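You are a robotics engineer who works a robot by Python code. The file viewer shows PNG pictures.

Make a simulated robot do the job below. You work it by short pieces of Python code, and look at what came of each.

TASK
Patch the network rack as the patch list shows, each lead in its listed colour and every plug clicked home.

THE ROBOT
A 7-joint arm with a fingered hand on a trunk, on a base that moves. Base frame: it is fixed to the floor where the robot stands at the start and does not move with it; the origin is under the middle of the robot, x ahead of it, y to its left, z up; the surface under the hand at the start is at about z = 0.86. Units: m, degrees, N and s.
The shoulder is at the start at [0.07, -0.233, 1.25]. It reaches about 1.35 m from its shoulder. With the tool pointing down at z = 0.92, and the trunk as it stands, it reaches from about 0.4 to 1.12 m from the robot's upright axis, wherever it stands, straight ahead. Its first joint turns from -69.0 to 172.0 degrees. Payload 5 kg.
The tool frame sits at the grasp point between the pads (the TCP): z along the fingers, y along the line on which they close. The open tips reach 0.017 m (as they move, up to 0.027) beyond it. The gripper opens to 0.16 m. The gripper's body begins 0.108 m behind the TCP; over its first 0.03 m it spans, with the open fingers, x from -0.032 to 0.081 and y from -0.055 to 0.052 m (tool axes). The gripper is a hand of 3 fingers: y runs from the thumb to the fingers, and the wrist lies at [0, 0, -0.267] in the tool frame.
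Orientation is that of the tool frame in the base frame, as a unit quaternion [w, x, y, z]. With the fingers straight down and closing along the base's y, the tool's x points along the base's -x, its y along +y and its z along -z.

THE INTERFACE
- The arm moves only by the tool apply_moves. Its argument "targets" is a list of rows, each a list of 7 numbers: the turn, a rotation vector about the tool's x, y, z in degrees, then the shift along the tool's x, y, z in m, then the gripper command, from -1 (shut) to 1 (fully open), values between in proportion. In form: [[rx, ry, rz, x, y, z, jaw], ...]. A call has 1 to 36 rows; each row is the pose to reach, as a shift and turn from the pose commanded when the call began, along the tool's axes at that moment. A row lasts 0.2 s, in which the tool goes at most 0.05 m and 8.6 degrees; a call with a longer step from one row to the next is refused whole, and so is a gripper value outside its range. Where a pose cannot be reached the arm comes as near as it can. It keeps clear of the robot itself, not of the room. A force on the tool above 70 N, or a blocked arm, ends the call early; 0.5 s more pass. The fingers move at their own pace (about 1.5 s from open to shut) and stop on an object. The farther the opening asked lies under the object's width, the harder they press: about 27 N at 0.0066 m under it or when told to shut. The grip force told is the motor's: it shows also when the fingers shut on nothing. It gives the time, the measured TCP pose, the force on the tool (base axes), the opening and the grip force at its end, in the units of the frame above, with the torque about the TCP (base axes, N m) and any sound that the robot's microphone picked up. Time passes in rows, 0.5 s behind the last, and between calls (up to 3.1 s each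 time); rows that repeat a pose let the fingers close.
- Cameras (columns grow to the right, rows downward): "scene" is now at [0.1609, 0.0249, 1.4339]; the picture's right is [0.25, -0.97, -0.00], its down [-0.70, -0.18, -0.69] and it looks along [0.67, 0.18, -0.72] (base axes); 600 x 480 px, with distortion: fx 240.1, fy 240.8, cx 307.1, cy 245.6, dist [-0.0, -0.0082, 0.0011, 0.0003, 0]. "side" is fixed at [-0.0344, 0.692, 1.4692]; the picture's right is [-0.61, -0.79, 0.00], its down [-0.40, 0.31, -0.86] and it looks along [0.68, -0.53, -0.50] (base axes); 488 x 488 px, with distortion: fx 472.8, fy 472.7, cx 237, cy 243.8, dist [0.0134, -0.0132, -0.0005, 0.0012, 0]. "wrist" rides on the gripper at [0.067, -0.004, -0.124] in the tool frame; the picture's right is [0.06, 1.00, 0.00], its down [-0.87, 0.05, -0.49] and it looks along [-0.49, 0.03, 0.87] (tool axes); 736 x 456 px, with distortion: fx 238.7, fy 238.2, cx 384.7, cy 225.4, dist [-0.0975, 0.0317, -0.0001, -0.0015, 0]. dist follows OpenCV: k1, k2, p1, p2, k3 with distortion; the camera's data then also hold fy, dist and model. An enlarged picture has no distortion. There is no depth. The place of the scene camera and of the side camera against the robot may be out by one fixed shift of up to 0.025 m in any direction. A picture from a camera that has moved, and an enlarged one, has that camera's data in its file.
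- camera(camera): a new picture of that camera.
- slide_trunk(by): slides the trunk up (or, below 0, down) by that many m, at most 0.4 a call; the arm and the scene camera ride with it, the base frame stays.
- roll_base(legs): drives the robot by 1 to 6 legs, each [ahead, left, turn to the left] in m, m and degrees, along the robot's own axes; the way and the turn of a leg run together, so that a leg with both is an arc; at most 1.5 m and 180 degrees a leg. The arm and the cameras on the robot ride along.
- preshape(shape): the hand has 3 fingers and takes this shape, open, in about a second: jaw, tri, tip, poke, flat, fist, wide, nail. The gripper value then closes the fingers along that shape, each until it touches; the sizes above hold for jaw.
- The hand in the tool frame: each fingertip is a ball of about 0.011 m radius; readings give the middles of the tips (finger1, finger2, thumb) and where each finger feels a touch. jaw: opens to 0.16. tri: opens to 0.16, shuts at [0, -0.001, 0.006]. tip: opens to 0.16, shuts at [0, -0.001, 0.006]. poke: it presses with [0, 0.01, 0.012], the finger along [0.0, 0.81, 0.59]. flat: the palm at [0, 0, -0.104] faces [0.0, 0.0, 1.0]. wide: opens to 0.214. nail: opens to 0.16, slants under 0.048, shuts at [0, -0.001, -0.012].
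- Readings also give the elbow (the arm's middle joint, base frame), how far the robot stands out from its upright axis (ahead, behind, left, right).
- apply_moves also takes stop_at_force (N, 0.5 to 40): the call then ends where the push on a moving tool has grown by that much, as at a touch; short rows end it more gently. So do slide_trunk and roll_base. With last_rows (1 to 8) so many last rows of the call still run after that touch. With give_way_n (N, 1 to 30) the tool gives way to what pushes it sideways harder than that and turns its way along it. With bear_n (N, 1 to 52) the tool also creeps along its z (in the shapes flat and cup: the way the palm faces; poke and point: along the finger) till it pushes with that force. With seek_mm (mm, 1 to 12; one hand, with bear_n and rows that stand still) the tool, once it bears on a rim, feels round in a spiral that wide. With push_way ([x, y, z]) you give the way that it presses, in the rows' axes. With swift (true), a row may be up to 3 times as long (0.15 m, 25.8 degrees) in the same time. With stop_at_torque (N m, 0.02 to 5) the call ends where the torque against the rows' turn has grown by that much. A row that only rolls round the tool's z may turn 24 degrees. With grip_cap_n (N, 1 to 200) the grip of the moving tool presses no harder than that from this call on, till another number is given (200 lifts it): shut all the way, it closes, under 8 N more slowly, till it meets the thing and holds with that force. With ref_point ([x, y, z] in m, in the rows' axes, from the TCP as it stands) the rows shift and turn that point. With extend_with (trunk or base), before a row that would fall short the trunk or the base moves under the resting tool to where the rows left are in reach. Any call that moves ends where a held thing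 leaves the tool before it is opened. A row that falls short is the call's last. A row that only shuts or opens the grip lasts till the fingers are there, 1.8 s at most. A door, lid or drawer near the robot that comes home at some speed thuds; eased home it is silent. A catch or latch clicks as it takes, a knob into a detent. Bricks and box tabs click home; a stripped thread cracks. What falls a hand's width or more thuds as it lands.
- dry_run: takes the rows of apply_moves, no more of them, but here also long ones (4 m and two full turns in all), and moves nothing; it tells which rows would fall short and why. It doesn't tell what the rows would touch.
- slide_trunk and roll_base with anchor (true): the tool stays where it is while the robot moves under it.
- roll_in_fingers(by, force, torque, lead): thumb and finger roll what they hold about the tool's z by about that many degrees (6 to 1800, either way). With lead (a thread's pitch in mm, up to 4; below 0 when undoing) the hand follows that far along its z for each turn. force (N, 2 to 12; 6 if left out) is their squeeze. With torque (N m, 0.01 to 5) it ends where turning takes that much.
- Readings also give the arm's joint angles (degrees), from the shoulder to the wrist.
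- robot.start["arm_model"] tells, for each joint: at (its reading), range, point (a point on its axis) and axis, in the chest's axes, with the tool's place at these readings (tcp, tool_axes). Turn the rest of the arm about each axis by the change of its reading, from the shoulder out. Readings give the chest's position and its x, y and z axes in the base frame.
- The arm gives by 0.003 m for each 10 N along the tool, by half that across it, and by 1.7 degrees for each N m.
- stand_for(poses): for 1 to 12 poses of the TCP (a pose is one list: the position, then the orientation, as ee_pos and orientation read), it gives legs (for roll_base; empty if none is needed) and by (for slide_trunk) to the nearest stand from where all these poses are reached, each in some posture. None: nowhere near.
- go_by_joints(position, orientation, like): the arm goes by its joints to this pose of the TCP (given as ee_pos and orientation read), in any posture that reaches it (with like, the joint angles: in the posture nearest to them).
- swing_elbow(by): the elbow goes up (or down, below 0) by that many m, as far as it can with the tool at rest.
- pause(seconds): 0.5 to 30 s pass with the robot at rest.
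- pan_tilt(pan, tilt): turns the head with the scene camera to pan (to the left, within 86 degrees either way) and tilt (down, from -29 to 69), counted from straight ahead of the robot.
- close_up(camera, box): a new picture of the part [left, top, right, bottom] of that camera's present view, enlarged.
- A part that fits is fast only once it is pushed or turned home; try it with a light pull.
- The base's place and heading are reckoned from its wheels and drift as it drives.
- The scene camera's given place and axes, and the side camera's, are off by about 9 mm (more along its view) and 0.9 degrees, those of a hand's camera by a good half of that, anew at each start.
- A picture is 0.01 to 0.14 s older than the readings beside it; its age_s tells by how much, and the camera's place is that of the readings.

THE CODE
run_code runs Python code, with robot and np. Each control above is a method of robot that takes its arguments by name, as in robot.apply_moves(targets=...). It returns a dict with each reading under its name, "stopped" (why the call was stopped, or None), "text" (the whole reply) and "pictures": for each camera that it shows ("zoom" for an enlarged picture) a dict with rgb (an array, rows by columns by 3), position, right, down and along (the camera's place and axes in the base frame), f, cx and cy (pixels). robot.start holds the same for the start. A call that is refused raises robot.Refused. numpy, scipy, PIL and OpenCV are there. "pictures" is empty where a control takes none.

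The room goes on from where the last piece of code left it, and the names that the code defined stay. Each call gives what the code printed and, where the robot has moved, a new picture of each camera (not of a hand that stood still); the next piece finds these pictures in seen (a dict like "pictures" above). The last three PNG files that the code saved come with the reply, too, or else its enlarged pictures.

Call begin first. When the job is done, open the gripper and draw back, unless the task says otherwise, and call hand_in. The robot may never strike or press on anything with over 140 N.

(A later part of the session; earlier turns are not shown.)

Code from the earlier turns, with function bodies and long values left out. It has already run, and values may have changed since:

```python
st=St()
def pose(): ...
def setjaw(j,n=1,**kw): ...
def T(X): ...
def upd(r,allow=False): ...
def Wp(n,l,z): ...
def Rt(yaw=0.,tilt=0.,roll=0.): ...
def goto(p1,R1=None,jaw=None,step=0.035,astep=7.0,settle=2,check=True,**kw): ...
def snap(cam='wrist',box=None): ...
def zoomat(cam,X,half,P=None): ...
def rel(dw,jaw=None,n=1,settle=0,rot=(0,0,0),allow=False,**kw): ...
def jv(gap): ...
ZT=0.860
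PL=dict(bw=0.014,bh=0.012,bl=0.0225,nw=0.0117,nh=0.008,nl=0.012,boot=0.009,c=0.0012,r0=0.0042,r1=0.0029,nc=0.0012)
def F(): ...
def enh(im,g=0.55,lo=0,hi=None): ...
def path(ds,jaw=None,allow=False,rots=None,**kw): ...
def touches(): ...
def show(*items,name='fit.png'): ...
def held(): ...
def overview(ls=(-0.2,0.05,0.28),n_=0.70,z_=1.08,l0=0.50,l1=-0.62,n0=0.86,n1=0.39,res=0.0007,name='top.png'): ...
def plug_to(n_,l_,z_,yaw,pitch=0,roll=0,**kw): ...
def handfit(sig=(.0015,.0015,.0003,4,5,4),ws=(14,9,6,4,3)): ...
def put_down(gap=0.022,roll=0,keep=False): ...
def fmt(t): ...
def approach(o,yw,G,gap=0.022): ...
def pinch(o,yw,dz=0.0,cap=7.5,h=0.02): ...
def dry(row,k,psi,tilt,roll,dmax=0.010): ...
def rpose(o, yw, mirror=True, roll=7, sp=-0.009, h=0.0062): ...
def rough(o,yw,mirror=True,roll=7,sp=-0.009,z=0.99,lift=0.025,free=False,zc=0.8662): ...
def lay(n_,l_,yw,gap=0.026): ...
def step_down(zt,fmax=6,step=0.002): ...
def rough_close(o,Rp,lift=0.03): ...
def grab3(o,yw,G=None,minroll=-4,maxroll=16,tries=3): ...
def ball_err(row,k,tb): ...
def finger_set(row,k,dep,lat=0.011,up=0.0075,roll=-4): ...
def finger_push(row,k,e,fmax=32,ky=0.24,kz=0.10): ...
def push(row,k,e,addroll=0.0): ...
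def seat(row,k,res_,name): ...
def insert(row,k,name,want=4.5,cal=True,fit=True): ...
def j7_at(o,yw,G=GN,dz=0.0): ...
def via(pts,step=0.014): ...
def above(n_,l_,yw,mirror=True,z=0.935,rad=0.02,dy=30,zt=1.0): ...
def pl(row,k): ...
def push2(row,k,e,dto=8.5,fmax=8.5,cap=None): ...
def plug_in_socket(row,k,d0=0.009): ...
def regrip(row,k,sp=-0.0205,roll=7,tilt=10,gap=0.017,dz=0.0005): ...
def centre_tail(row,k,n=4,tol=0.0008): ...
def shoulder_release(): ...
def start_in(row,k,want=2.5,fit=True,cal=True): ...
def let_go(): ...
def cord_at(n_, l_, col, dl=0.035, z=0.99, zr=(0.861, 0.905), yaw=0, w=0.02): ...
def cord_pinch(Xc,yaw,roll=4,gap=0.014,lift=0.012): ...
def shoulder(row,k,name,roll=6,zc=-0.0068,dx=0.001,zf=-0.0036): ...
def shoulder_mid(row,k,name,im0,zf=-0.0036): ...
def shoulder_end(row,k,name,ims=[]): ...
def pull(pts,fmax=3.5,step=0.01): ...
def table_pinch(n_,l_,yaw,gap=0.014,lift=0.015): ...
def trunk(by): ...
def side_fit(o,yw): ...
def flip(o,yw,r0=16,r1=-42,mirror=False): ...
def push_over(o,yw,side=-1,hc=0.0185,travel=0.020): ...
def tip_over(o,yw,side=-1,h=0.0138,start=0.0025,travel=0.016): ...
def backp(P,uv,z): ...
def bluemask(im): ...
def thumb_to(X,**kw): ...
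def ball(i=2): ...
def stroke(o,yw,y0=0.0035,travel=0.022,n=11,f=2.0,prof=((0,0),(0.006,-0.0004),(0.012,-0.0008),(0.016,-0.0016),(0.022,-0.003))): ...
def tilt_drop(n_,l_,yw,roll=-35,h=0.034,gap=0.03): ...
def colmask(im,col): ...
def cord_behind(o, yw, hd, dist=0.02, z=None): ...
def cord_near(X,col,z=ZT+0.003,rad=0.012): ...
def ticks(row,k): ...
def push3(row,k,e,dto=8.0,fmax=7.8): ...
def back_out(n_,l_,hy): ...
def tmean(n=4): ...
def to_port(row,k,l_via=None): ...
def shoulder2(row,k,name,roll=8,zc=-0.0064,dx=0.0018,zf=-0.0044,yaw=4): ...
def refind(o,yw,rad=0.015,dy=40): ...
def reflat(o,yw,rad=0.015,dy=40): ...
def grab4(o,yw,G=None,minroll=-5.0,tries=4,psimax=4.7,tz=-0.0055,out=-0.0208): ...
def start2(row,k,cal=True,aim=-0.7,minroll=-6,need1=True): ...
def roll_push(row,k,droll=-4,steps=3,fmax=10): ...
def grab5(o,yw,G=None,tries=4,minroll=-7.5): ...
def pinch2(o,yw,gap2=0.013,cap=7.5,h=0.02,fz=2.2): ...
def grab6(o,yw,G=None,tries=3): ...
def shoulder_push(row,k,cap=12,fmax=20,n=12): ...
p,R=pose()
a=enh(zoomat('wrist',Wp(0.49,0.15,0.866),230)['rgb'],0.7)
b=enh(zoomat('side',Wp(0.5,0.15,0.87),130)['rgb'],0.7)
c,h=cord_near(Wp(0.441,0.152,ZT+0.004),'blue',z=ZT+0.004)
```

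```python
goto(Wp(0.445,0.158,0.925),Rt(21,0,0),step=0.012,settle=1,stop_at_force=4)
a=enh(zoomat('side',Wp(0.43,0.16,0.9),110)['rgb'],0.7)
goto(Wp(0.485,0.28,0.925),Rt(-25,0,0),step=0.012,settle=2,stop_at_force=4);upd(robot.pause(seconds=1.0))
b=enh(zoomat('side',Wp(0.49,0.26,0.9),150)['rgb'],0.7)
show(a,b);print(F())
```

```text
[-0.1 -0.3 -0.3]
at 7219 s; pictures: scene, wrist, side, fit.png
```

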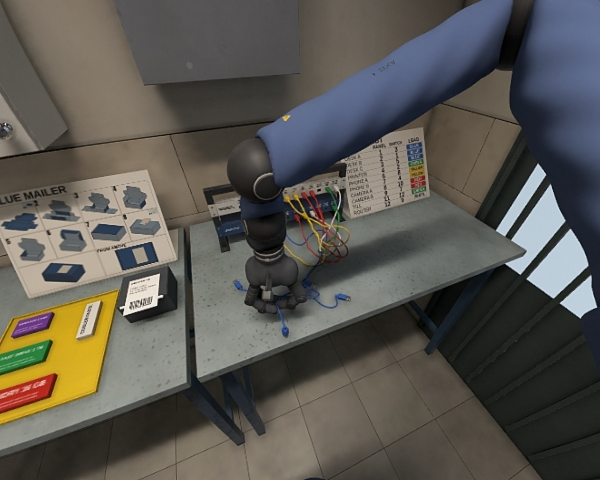

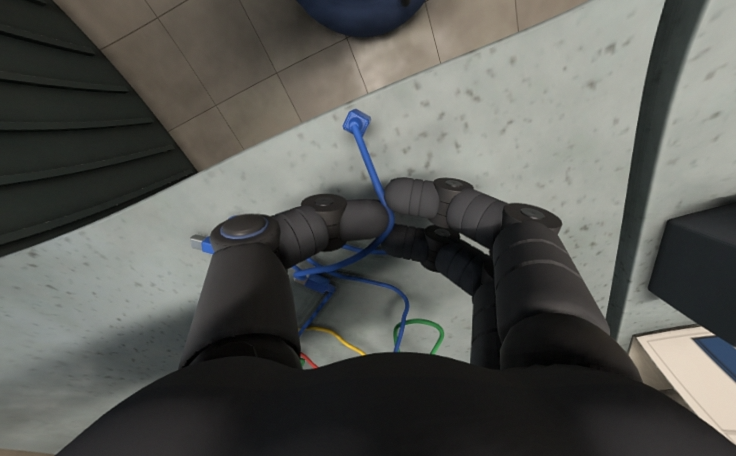

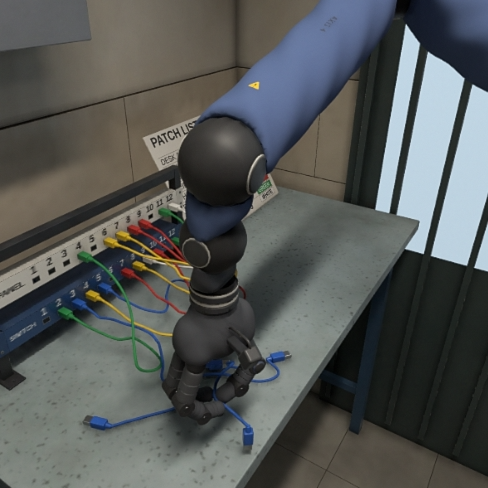

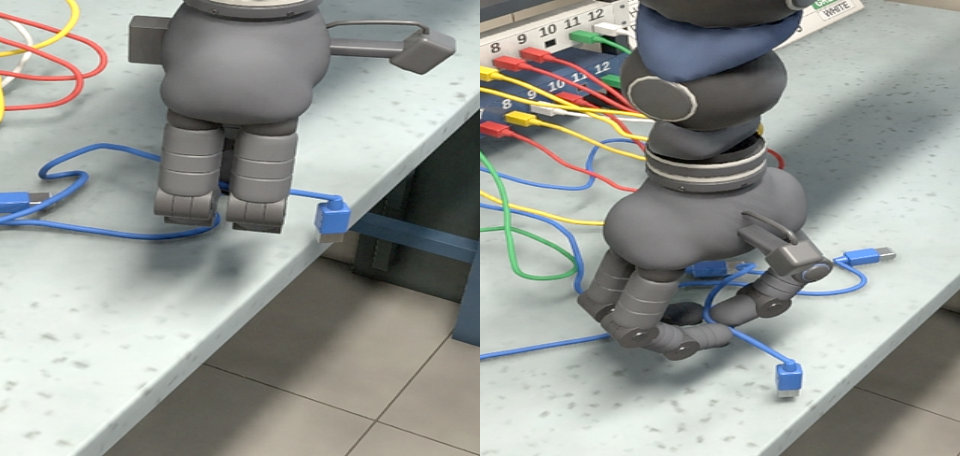

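```python
goto(Wp(0.52,0.37,0.93),Rt(-60,0,0),step=0.012,settle=2,stop_at_force=4);upd(robot.pause(seconds=1.5))
p,R=pose();X=p+R@[0.04,-0.012,0.015]
Zw=zoomat('wrist',X,62)
show(enh(Zw['rgb'],0.7),enh(zoomat('side',X,82)['rgb'],0.7),enh(zoomat('scene',Wp(0.55,0.28,0.87),130)['rgb'],0.7));print(F(),T(X),T(np.array(Zw['right'])),T(np.array(Zw['down'])),T(np.array(Zw['along'])))
```

```text
[ 0.1  0.1 -0. ] [0.491  0.3976 0.9139] [0.834  0.5518 0.0031] [ 0.4783 -0.7256  0.4947] [ 0.2752 -0.4111 -0.8691]
at 7227 s; pictures: scene, wrist, side, fit.png
```

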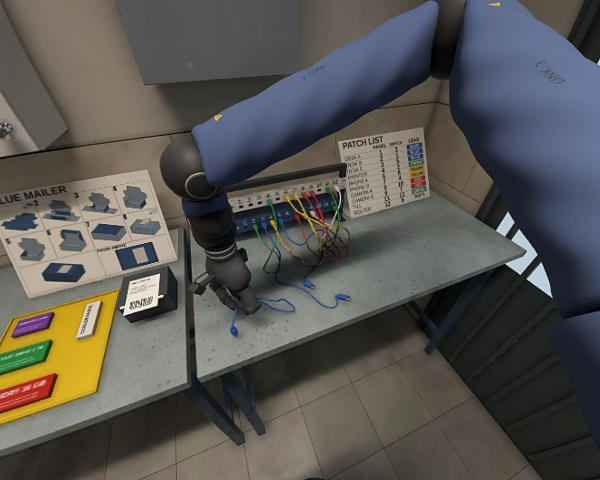

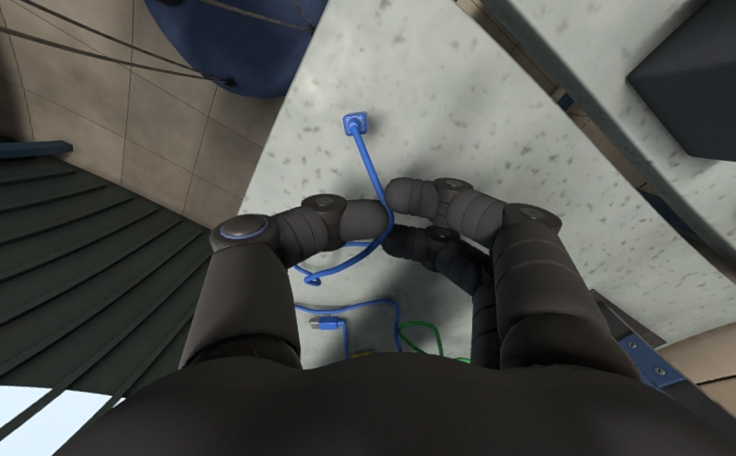

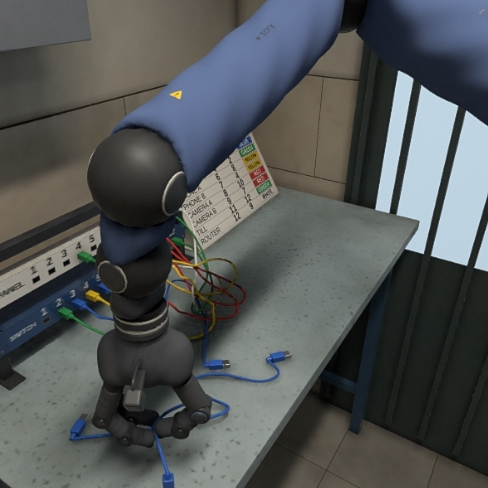

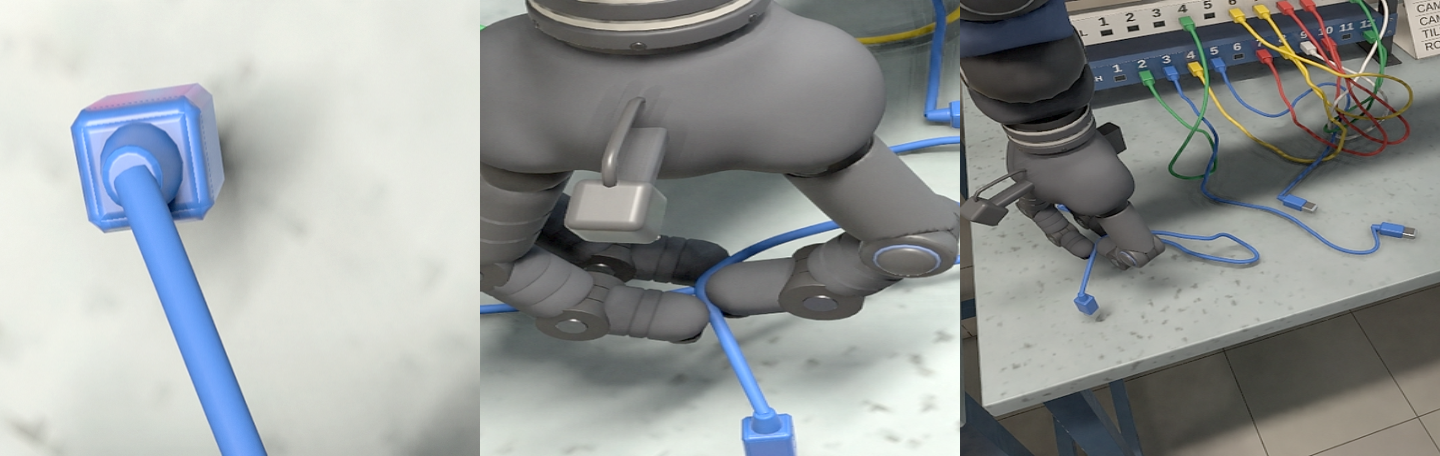

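```python
print(PL)
X=Wp(0.488,0.405,0.895)
show(enh(zoomat('side',X,50)['rgb'],0.7),enh(zoomat('scene',X,40)['rgb'],0.7))
print(T(np.array(snap('side')['position'])),T(np.array(snap('scene')['position'])))
```

```text
{'bw': 0.0138, 'bh': 0.012, 'bl': 0.0236, 'nw': 0.0117, 'nh': 0.0079, 'nl': 0.013, 'boot': 0.009, 'c': 0.0015, 'r0': 0.0045, 'r1': 0.003, 'nc': 0.0013}
[0.1962 0.6645 1.4692] [0.1248 0.3466 1.4496]
at 7227 s; pictures: fit.png
```

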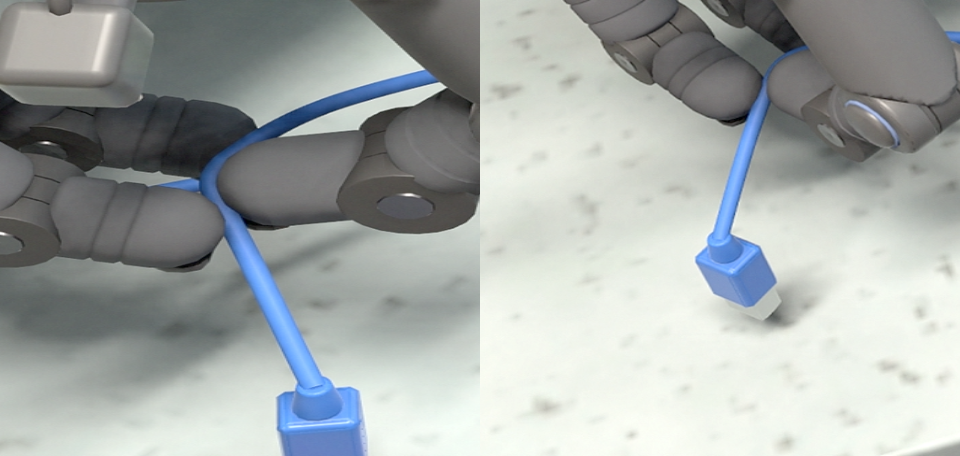

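```python
d=Wp(np.cos(np.radians(-48)),np.sin(np.radians(-48)),0)-Wp(0,0,0)
p,R=pose();dz=0.868-p[2]
pts=[(0,-0.006),(0.004,-0.012),(0.010,-0.017),(0.016,-0.022),(0.023,-0.028),(0.029,-0.035),(0.035,-0.043),(0.040,-0.052),(0.044,dz+0.003),(0.047,dz),(0.047,dz),(0.047,dz)]
path([d*a+[0,0,b] for a,b in pts],stop_at_force=3)
setjaw(jv(0.016),n=2);upd(robot.pause(seconds=0.6));rel([0,0,0.03],n=5,settle=1)
overview(ls=(0.36,),n_=0.60,z_=1.02,l0=0.52,l1=0.1,n0=0.80,n1=0.40,res=0.0005)
```

```text
at 7238 s; pictures: scene, wrist, side, top.png
```

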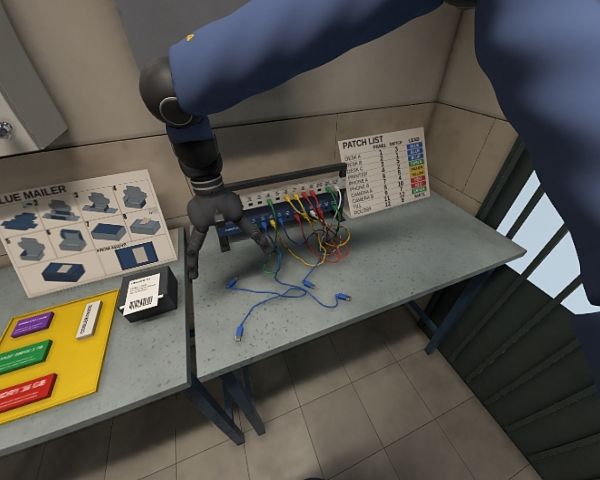

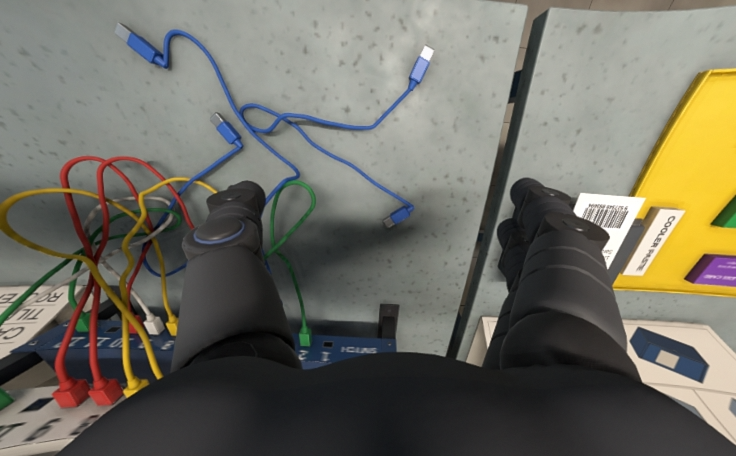

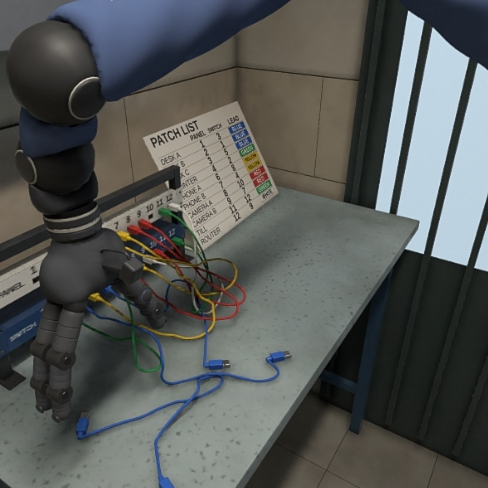

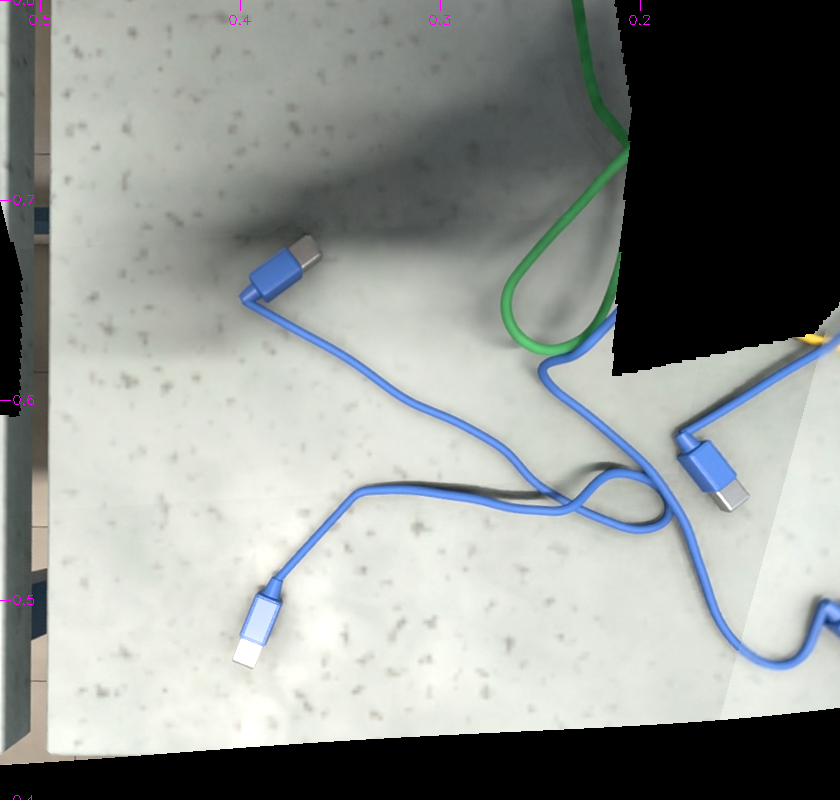

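```python
o,yw=above(0.663,0.382,-52,mirror=False)
o,a=side_fit(o,yw);print(T(o),a)
```

```text
found [0.6679 0.374  0.866 ] -54 0.58
plug [0.669  0.3732 0.8655] yaw -53.3 rms 0.57 sc 154 dz -1.2 | 161 [0.6688 0.3735 0.866 ] [-53.5  -2.8  -2. ] 0.50
143 [0.6686 0.3738 0.8677] [-53.3   2.7 -81.4] 0.53
143 [0.6686 0.3738 0.8677] [-53.3   2.8  98.6] 0.54
[0.6688 0.3735 0.8662] [-53.4638  -2.8096  -1.9944]
at 7244 s; pictures: scene, wrist, side, fit.png
```

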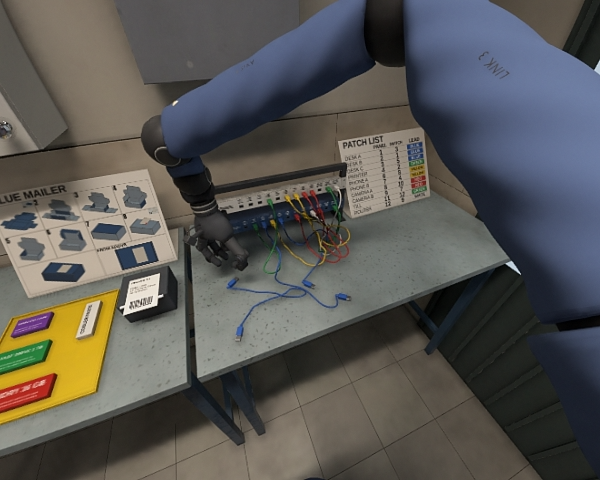

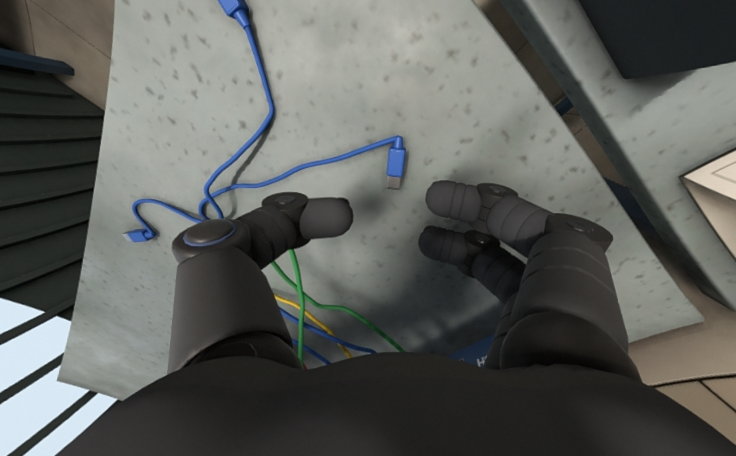

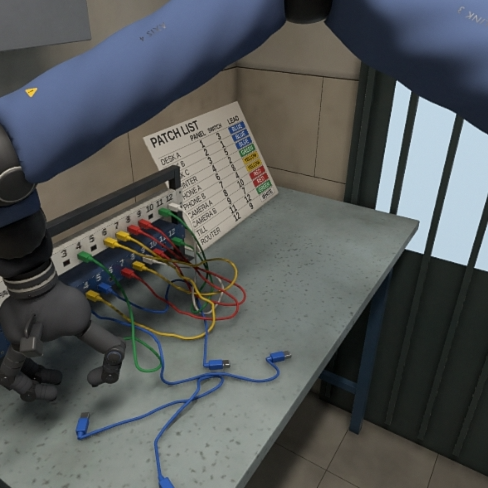

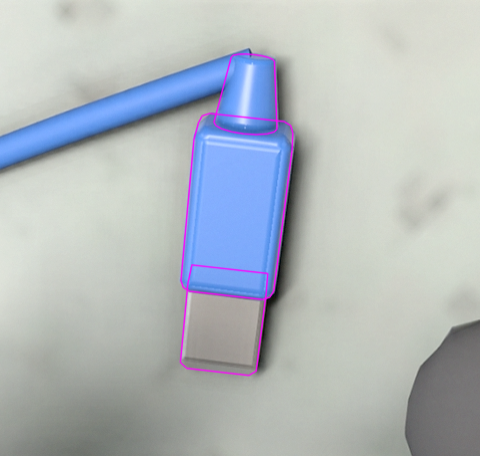

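```python
rough(o,a[0],mirror=False,roll=7,sp=-0.009,lift=0.010)
plug_to(0.672,0.385,0.877,-10,step=0.012,settle=0,stop_at_force=4)
plug_to(0.70,0.385,0.877,25,step=0.012,settle=1,stop_at_force=4);print(fmt(touches()))
o,yw=lay(0.70,0.385,25)
o,yw=reflat(o,yw)
```

```text
plug [0.6694 0.3726 0.8661] yaw -53.1 rms 0.84 sc 173 dz 0.1 | plug [0.6696 0.3727 0.8665] yaw -53.1 rms 0.81 sc 215 dz 1.3 | closed z 0.8656 [[10.9, 2.4, -4.7], [-12.2, 3.1, -1.4], [2.6, -11.3, -3.8]]
lifted 5.4 [[10.9, 3.6, -3.4], [-11.0, 2.5, -1.0], [4.1, -11.0, -1.5]]
[[16.3, 4.8, -0.8], [-10.9, 2.7, -2.0], [2.0, -10.2, -2.6]]
STOPPED: stopped in row 8: the force on the tool changed by as much as was asked; the commanded pose now lies on the row's line, as far along as the tool got
laid [0.6994 0.3854 0.8682]
found [0.7017 0.3833 0.866 ] 25 0.62
plug [0.7021 0.3837 0.8656] yaw 25.3 rms 0.61 sc 184 dz -1.1 |
at 7271 s; pictures: scene, wrist, side, fit.png
```

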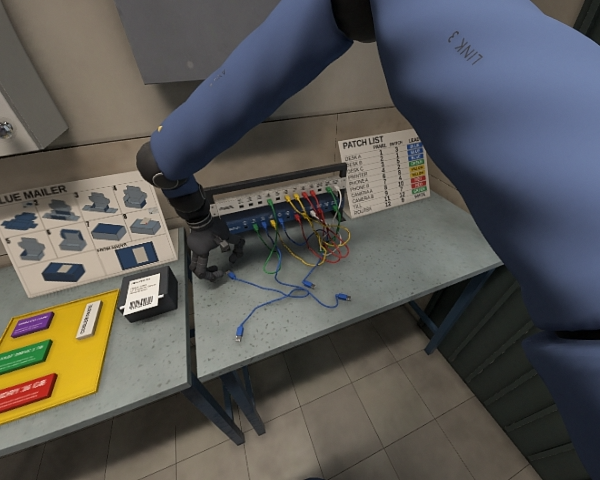

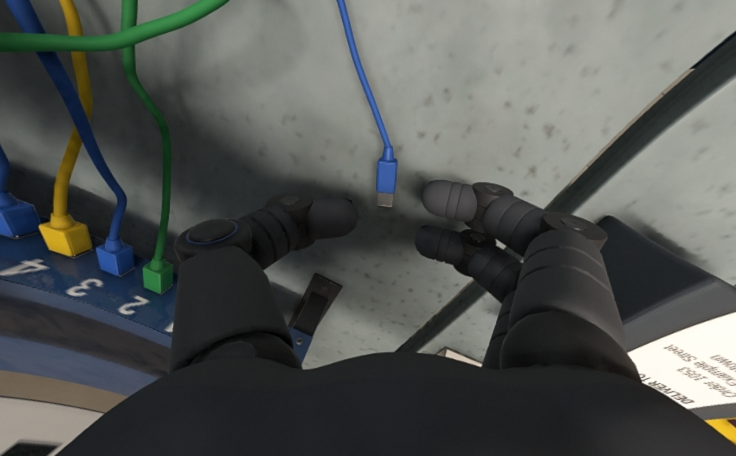

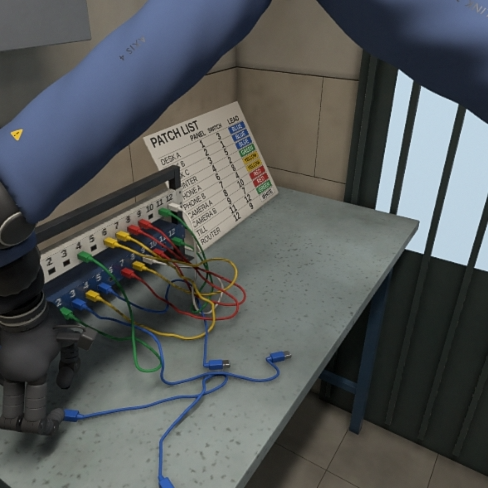

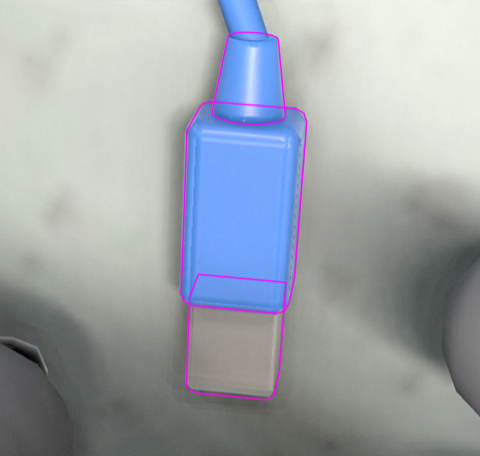

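```python
ok=grab6(o,yw);print(ok)
```

```text
== try 0 bad [11.6 11.6  5.4] [-23.5  -2.1   2.8] ['dz -1.4 [0.5, 2.1, 3.0] [[21.1, 19.1, -2.9], None, None] closed [[14.1, 8.9, -3.5], [-10.0, 6.3, -4.6], [-2.5, -7.4, -6.8]] [-0.1  0.6  2.9]'] -> [[8.9, 4.8, -4.1], [-10.0, 6.1, -3.9], [-3.1, -7.4, -6.0]] 7.6 -0.016
== try 1 bad [13.  13.2  5.4] [-23.6  -2.8   2.1] ['dz -1.1 [3.5] [[21.3, 19.4, -1.8], None, None] closed [[14.4, 7.2, -3.0], [-10.0, 6.3, -3.7], [-2.7, -7.6, -6.8]] [-0.   0.1  2.4]'] -> [[8.1, 3.7, -3.9], [-10.1, 5.5, -4.0], [-3.3, -7.0, -5.9]] 5.1 -0.016
== try 2 bad [15.3  9.4  0.5] [-24.3  -3.9   0.5] ['dz -2.4 [1.9, 3.1] [[20.5, 20.7, -3.0], None, None] closed [[11.3, 4.9, -7.1], [-11.3, 7.0, -3.8], [-0.5, -7.4, -9.3]] [-0.1  0.3  3.4]'] -> [None, [-11.1, 6.2, -3.9], [-3.8, -5.9, -5.3]] 2.9 -0.016
False
at 7364 s; pictures: scene, wrist, side, fit.png
```

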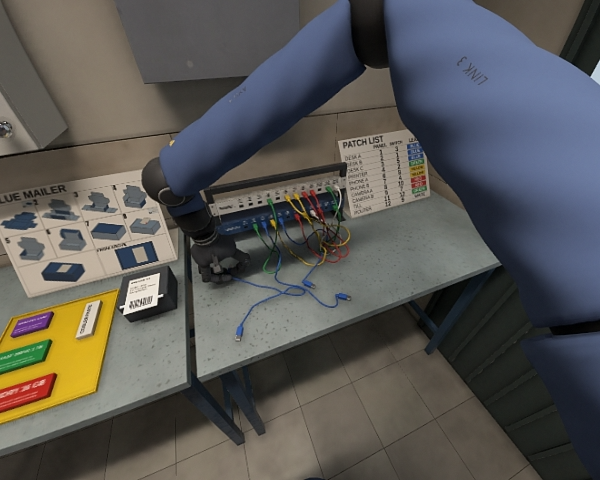

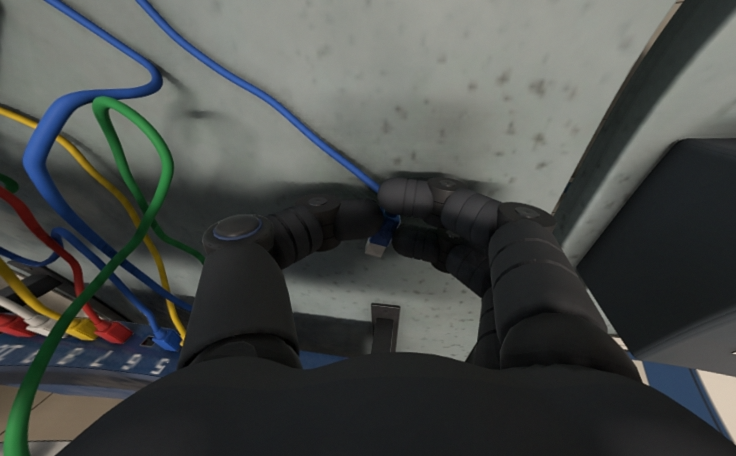

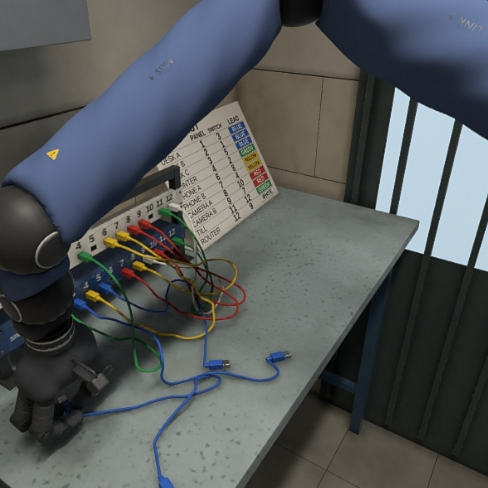

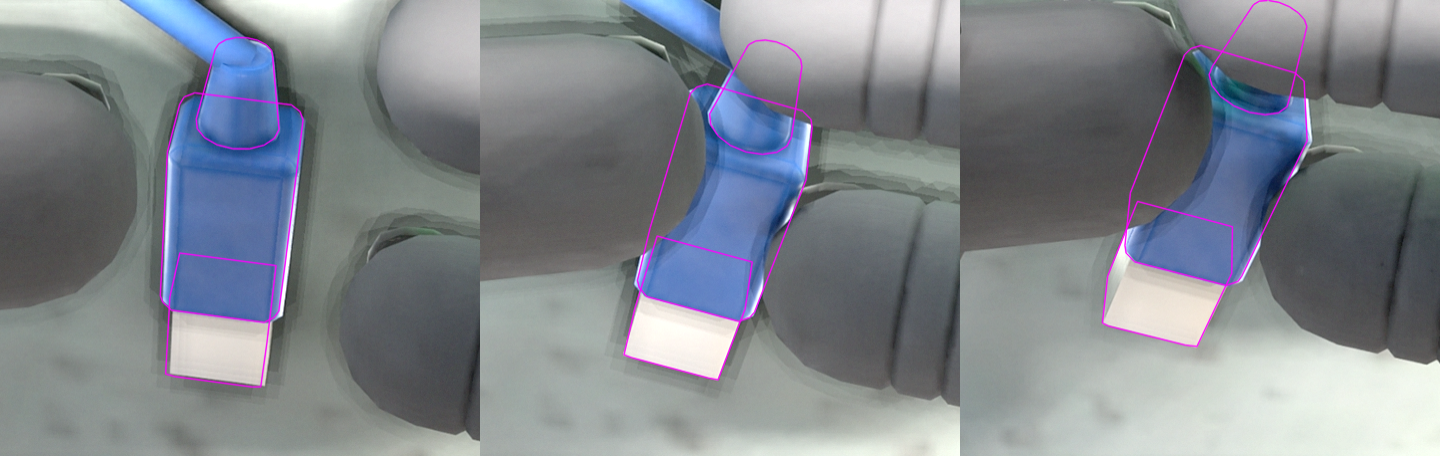

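```python
p,R=pose();oc=T(p+R@st.oh);d=T(R@st.Rh[:,0]);print(oc,np.degrees(np.arctan2(d[1],d[0])))
plug_to(0.700,0.392,0.876,55,step=0.008,settle=1,stop_at_force=4);print(fmt(touches()))
o,yw=put_down();o,yw=reflat(o,yw);print(T(o),yw)
```

```text
[0.703  0.3749 0.8854] -18.05161559396806
[None, [-11.3, 7.1, -3.0], [-5.0, -6.4, -2.8]]
STOPPED: stopped in row 6: the force on the tool changed by as much as was asked; the commanded pose now lies on the row's line, as far along as the tool got
down [0.701  0.3925 0.8691]
found [0.6972 0.3926 0.866 ] 38.55357740778517 0.59
plug [0.6964 0.3923 0.8663] yaw 36.3 rms 0.52 sc 171 dz 0.6 | [0.6964 0.3923 0.8662] 36.261657285263404
at 7376 s; pictures: scene, wrist, side, fit.png
```

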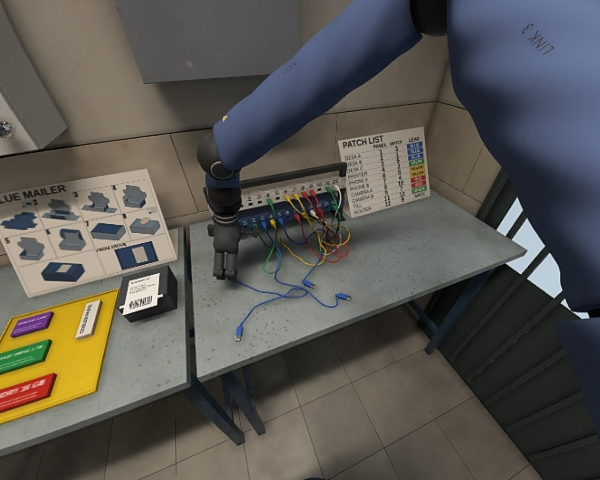

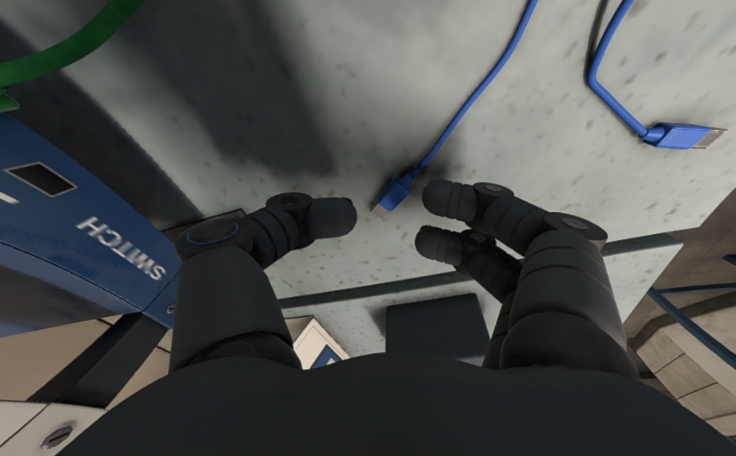

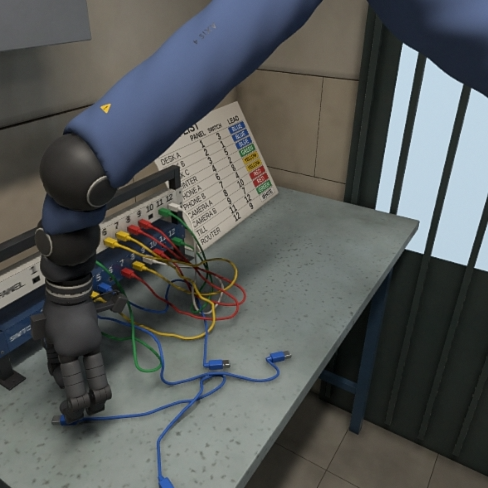

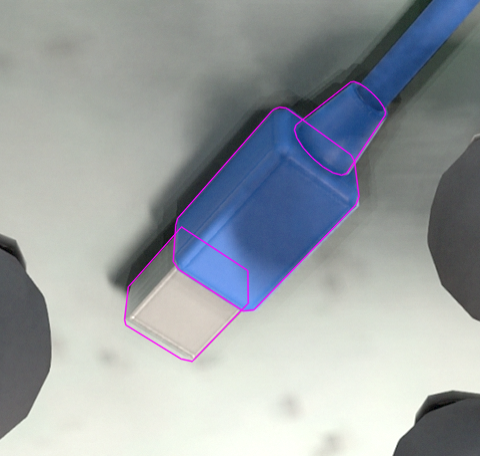

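```python
ok=grab6(o,yw,tries=1);print(ok,st.r['joint angles'])
```

```text
== try 0 OK [-0.6 15.7 -1.6] [-23.2   0.1   2.8] ['dz 0.7 [0.1, 1.6, 2.8] [[21.5, 19.9, -3.4], None, None] closed [[13.0, 3.8, -3.2], [-15.7, 7.1, -5.9], [-1.6, -8.1, -9.5]] [-0.4  0.2  2. ]'] -> [[8.9, 0.9, -1.7], [-21.0, 7.1, -1.5], [0.1, -7.2, -6.9]] 5.3 -0.016
True [115.3, 2.7, -123.5, 107.6, -51.0, 3.3, 51.8]
at 7401 s; pictures: scene, wrist, side, fit.png
```

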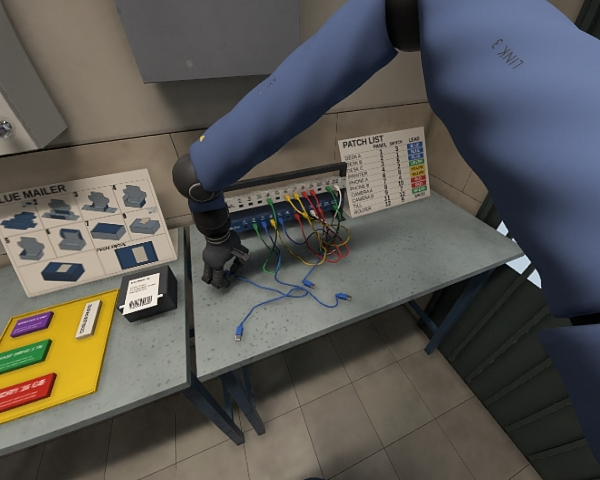

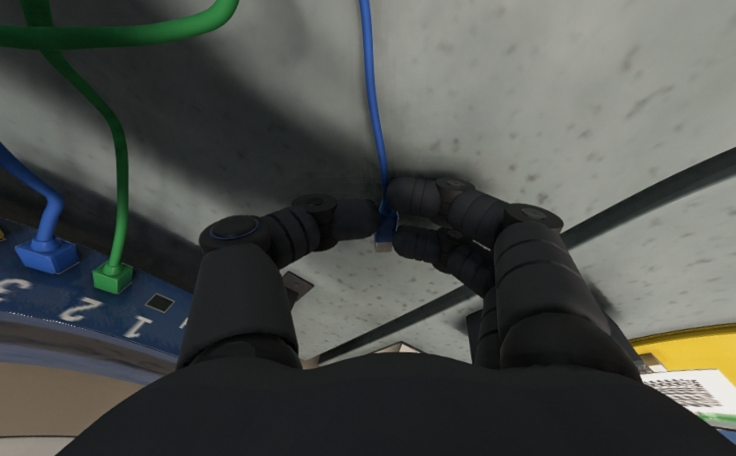

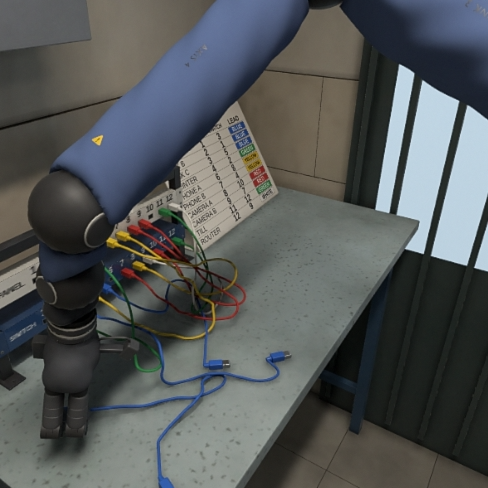

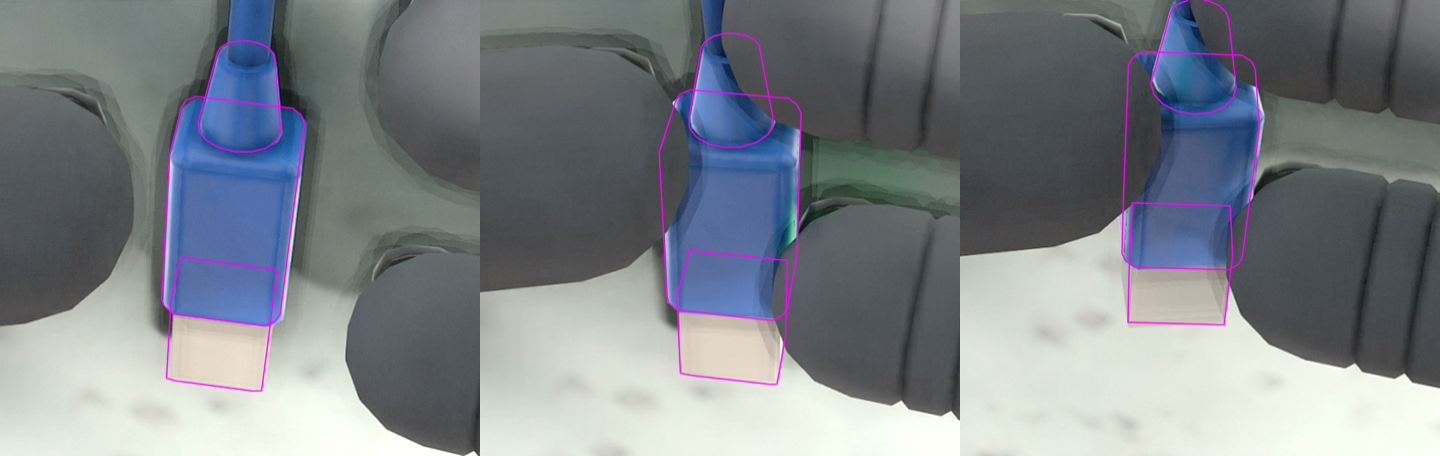

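```python
l1=pl('S',1)[1]
plug_to(0.725,0.37,0.93,15,step=0.012,settle=0,stop_at_force=4);held()
plug_to(0.765,l1+0.03,0.95,0,step=0.012,settle=0,stop_at_force=4);held()
plug_to(0.776,l1,0.944,0,step=0.008,settle=2,stop_at_force=4);upd(robot.pause(seconds=0.6))
print(F(),fmt(touches()));show(handfit())
```

```text
[ 0.1  0.3 -0.2] [[8.7, 1.3, -2.1], [-20.9, 7.6, -1.8], [0.2, -7.0, -7.4]]
in hand d mm [0.3 0.2 0.3] ypr [-1.   1.8 -6.1] rms 0.66 score 99 sd [0.2 0.  0.3 0.1 0.3 0.7]
oh [-22.8  -0.2   2.2] psi,tilt,roll [-1.1 13.8 -7.8] 4.9 [[-31.6, 1.5, -3.2], [-2.9, 7.2, 4.4], [-24.6, -7.6, 2.8]]
at 7409 s; pictures: scene, wrist, side, fit.png
```

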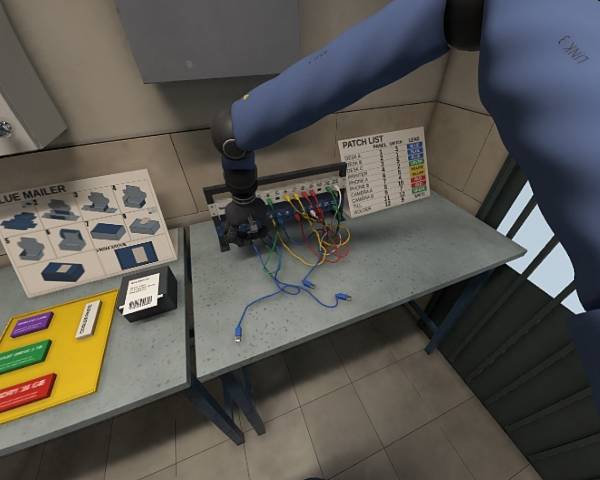

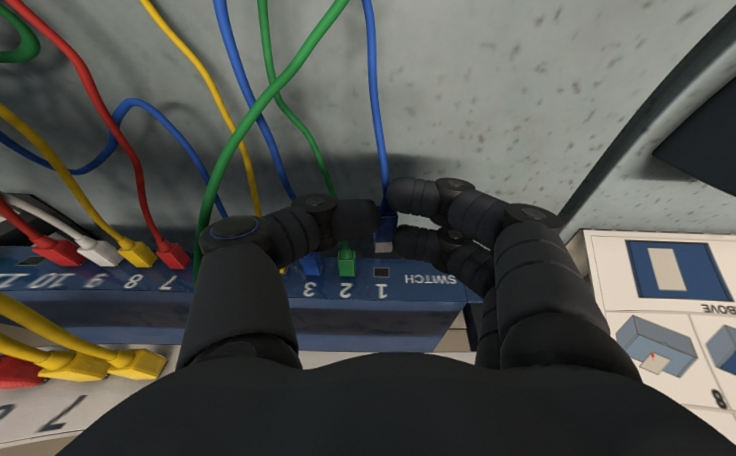

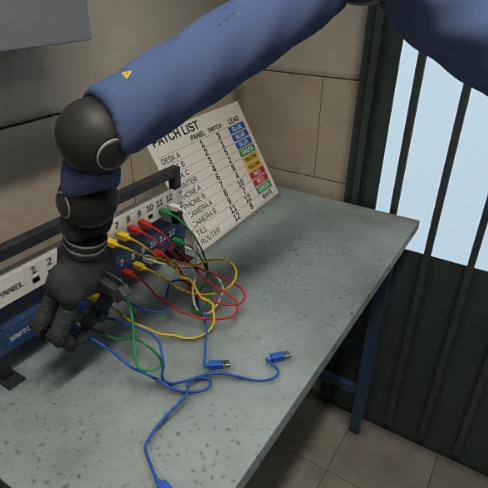

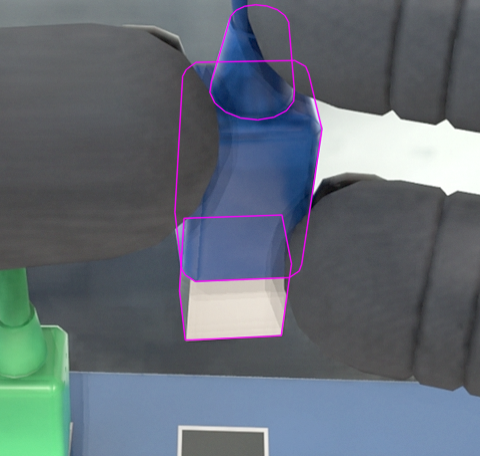

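```python
why=start2('S',1,aim=-2,minroll=-13,need1=False);print(why,F(),fmt(touches()))
```

```text
in hand d mm [-0.2  0.   0.4] ypr [-0.   0.1 -0.3] rms 0.65 score 103 sd [0.2 0.  0.3 0.1 0.3 0.7]
oh [-22.8  -0.2   2.1] psi,tilt,roll [-1.2 13.7 -8.1] 4.9 [[-31.6, 1.5, -3.2], [-2.9, 7.2, 4.4], [-24.5, -7.6, 2.8]]
e [-0.8  0.   0.1] [-0.1 -0.4 -1.1] [-1.6 14.2 -9.1] [[8.9, 1.0, -1.8], [-19.8, 7.2, -1.7], [-2.5, -11.6, -4.4]]
0.1:[-0.6, 0.0, 0.4] 1.3:[-0.2, 0.7, 1.6] 2.0:[-2.4, 0.2, 0.9] 3.0:[-2.8, 0.5, 1.0] 3.7:[-4.7, 1.3, 1.6] 4.8:[-4.9, 0.0, 1.2] 5.8:[-5.4, -0.6, 1.6] 6.4:[-7.8, -0.2, 1.5] 7.1:[-10.0, 1.7, 2.7] [[8.2, 2.2, -2.0], [-19.1, 6.6, -0.8], [-3.3, -14.9, -4.6]] force
force [-10.    1.7   2.7] [[8.2, 2.2, -2.0], [-19.1, 6.6, -0.8], [-3.3, -14.9, -4.6]]
at 7442 s; pictures: scene, wrist, side, fit.png
```

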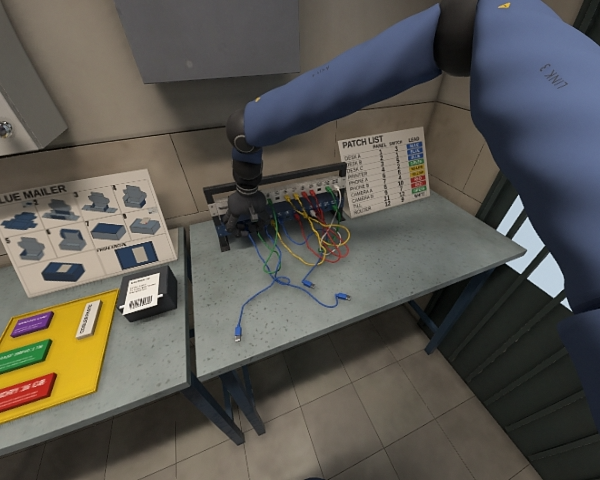

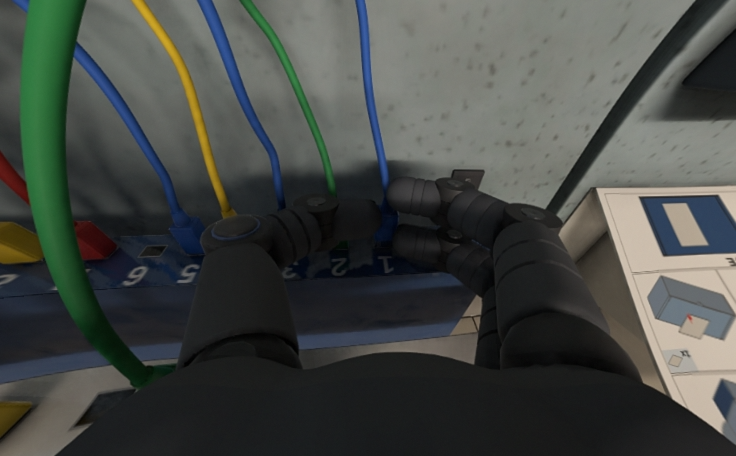

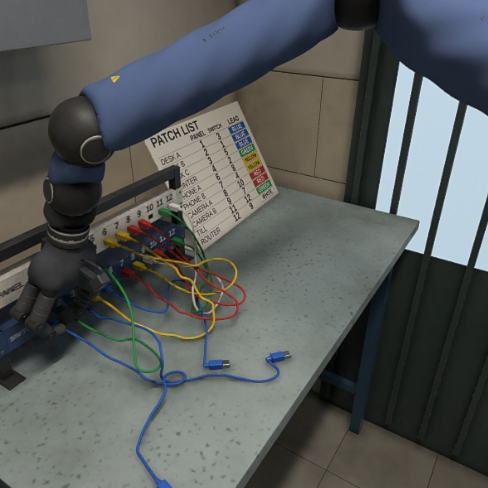

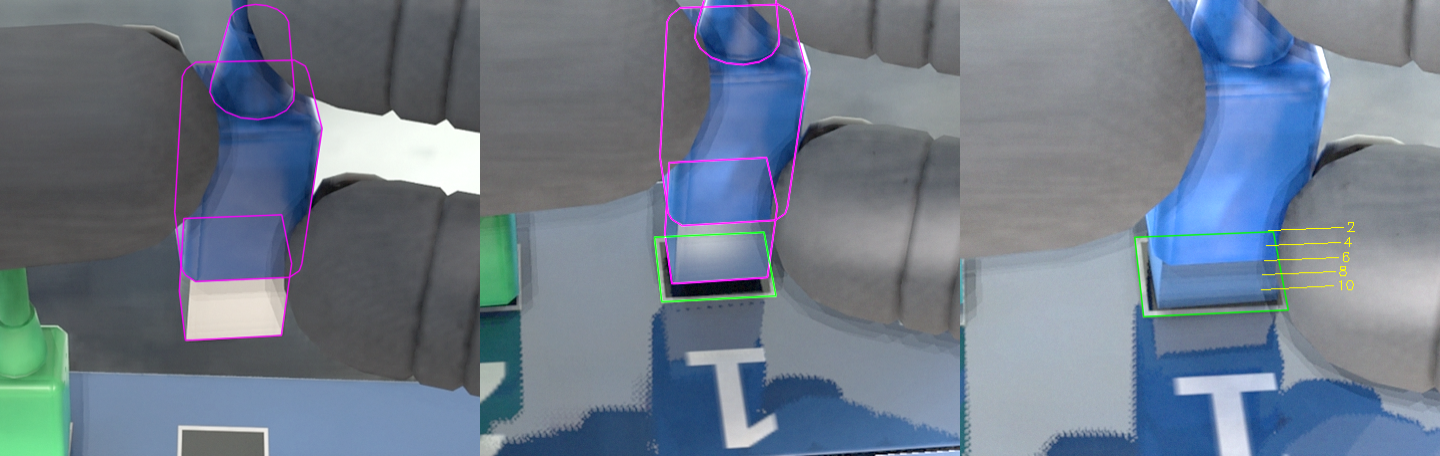

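```python
roll_push('S',1,droll=-4,steps=2)
```

```text
rolled [-8.6 -0.9  1.8] [[9.6, 2.2, -2.5], [-15.9, 7.0, -1.6], [-3.1, -10.6, -4.1]]
[-10.   -1.    0.9] [[8.8, 1.5, -2.3], [-14.3, 6.1, -2.0], [-3.4, -11.3, -5.8]]
[-11.2  -1.1   1.8] [[8.7, 1.9, -1.5], [-14.4, 5.8, -2.4], [-4.4, -12.8, -4.8]]
at 7445 s; pictures: scene, wrist, side, fit.png
```

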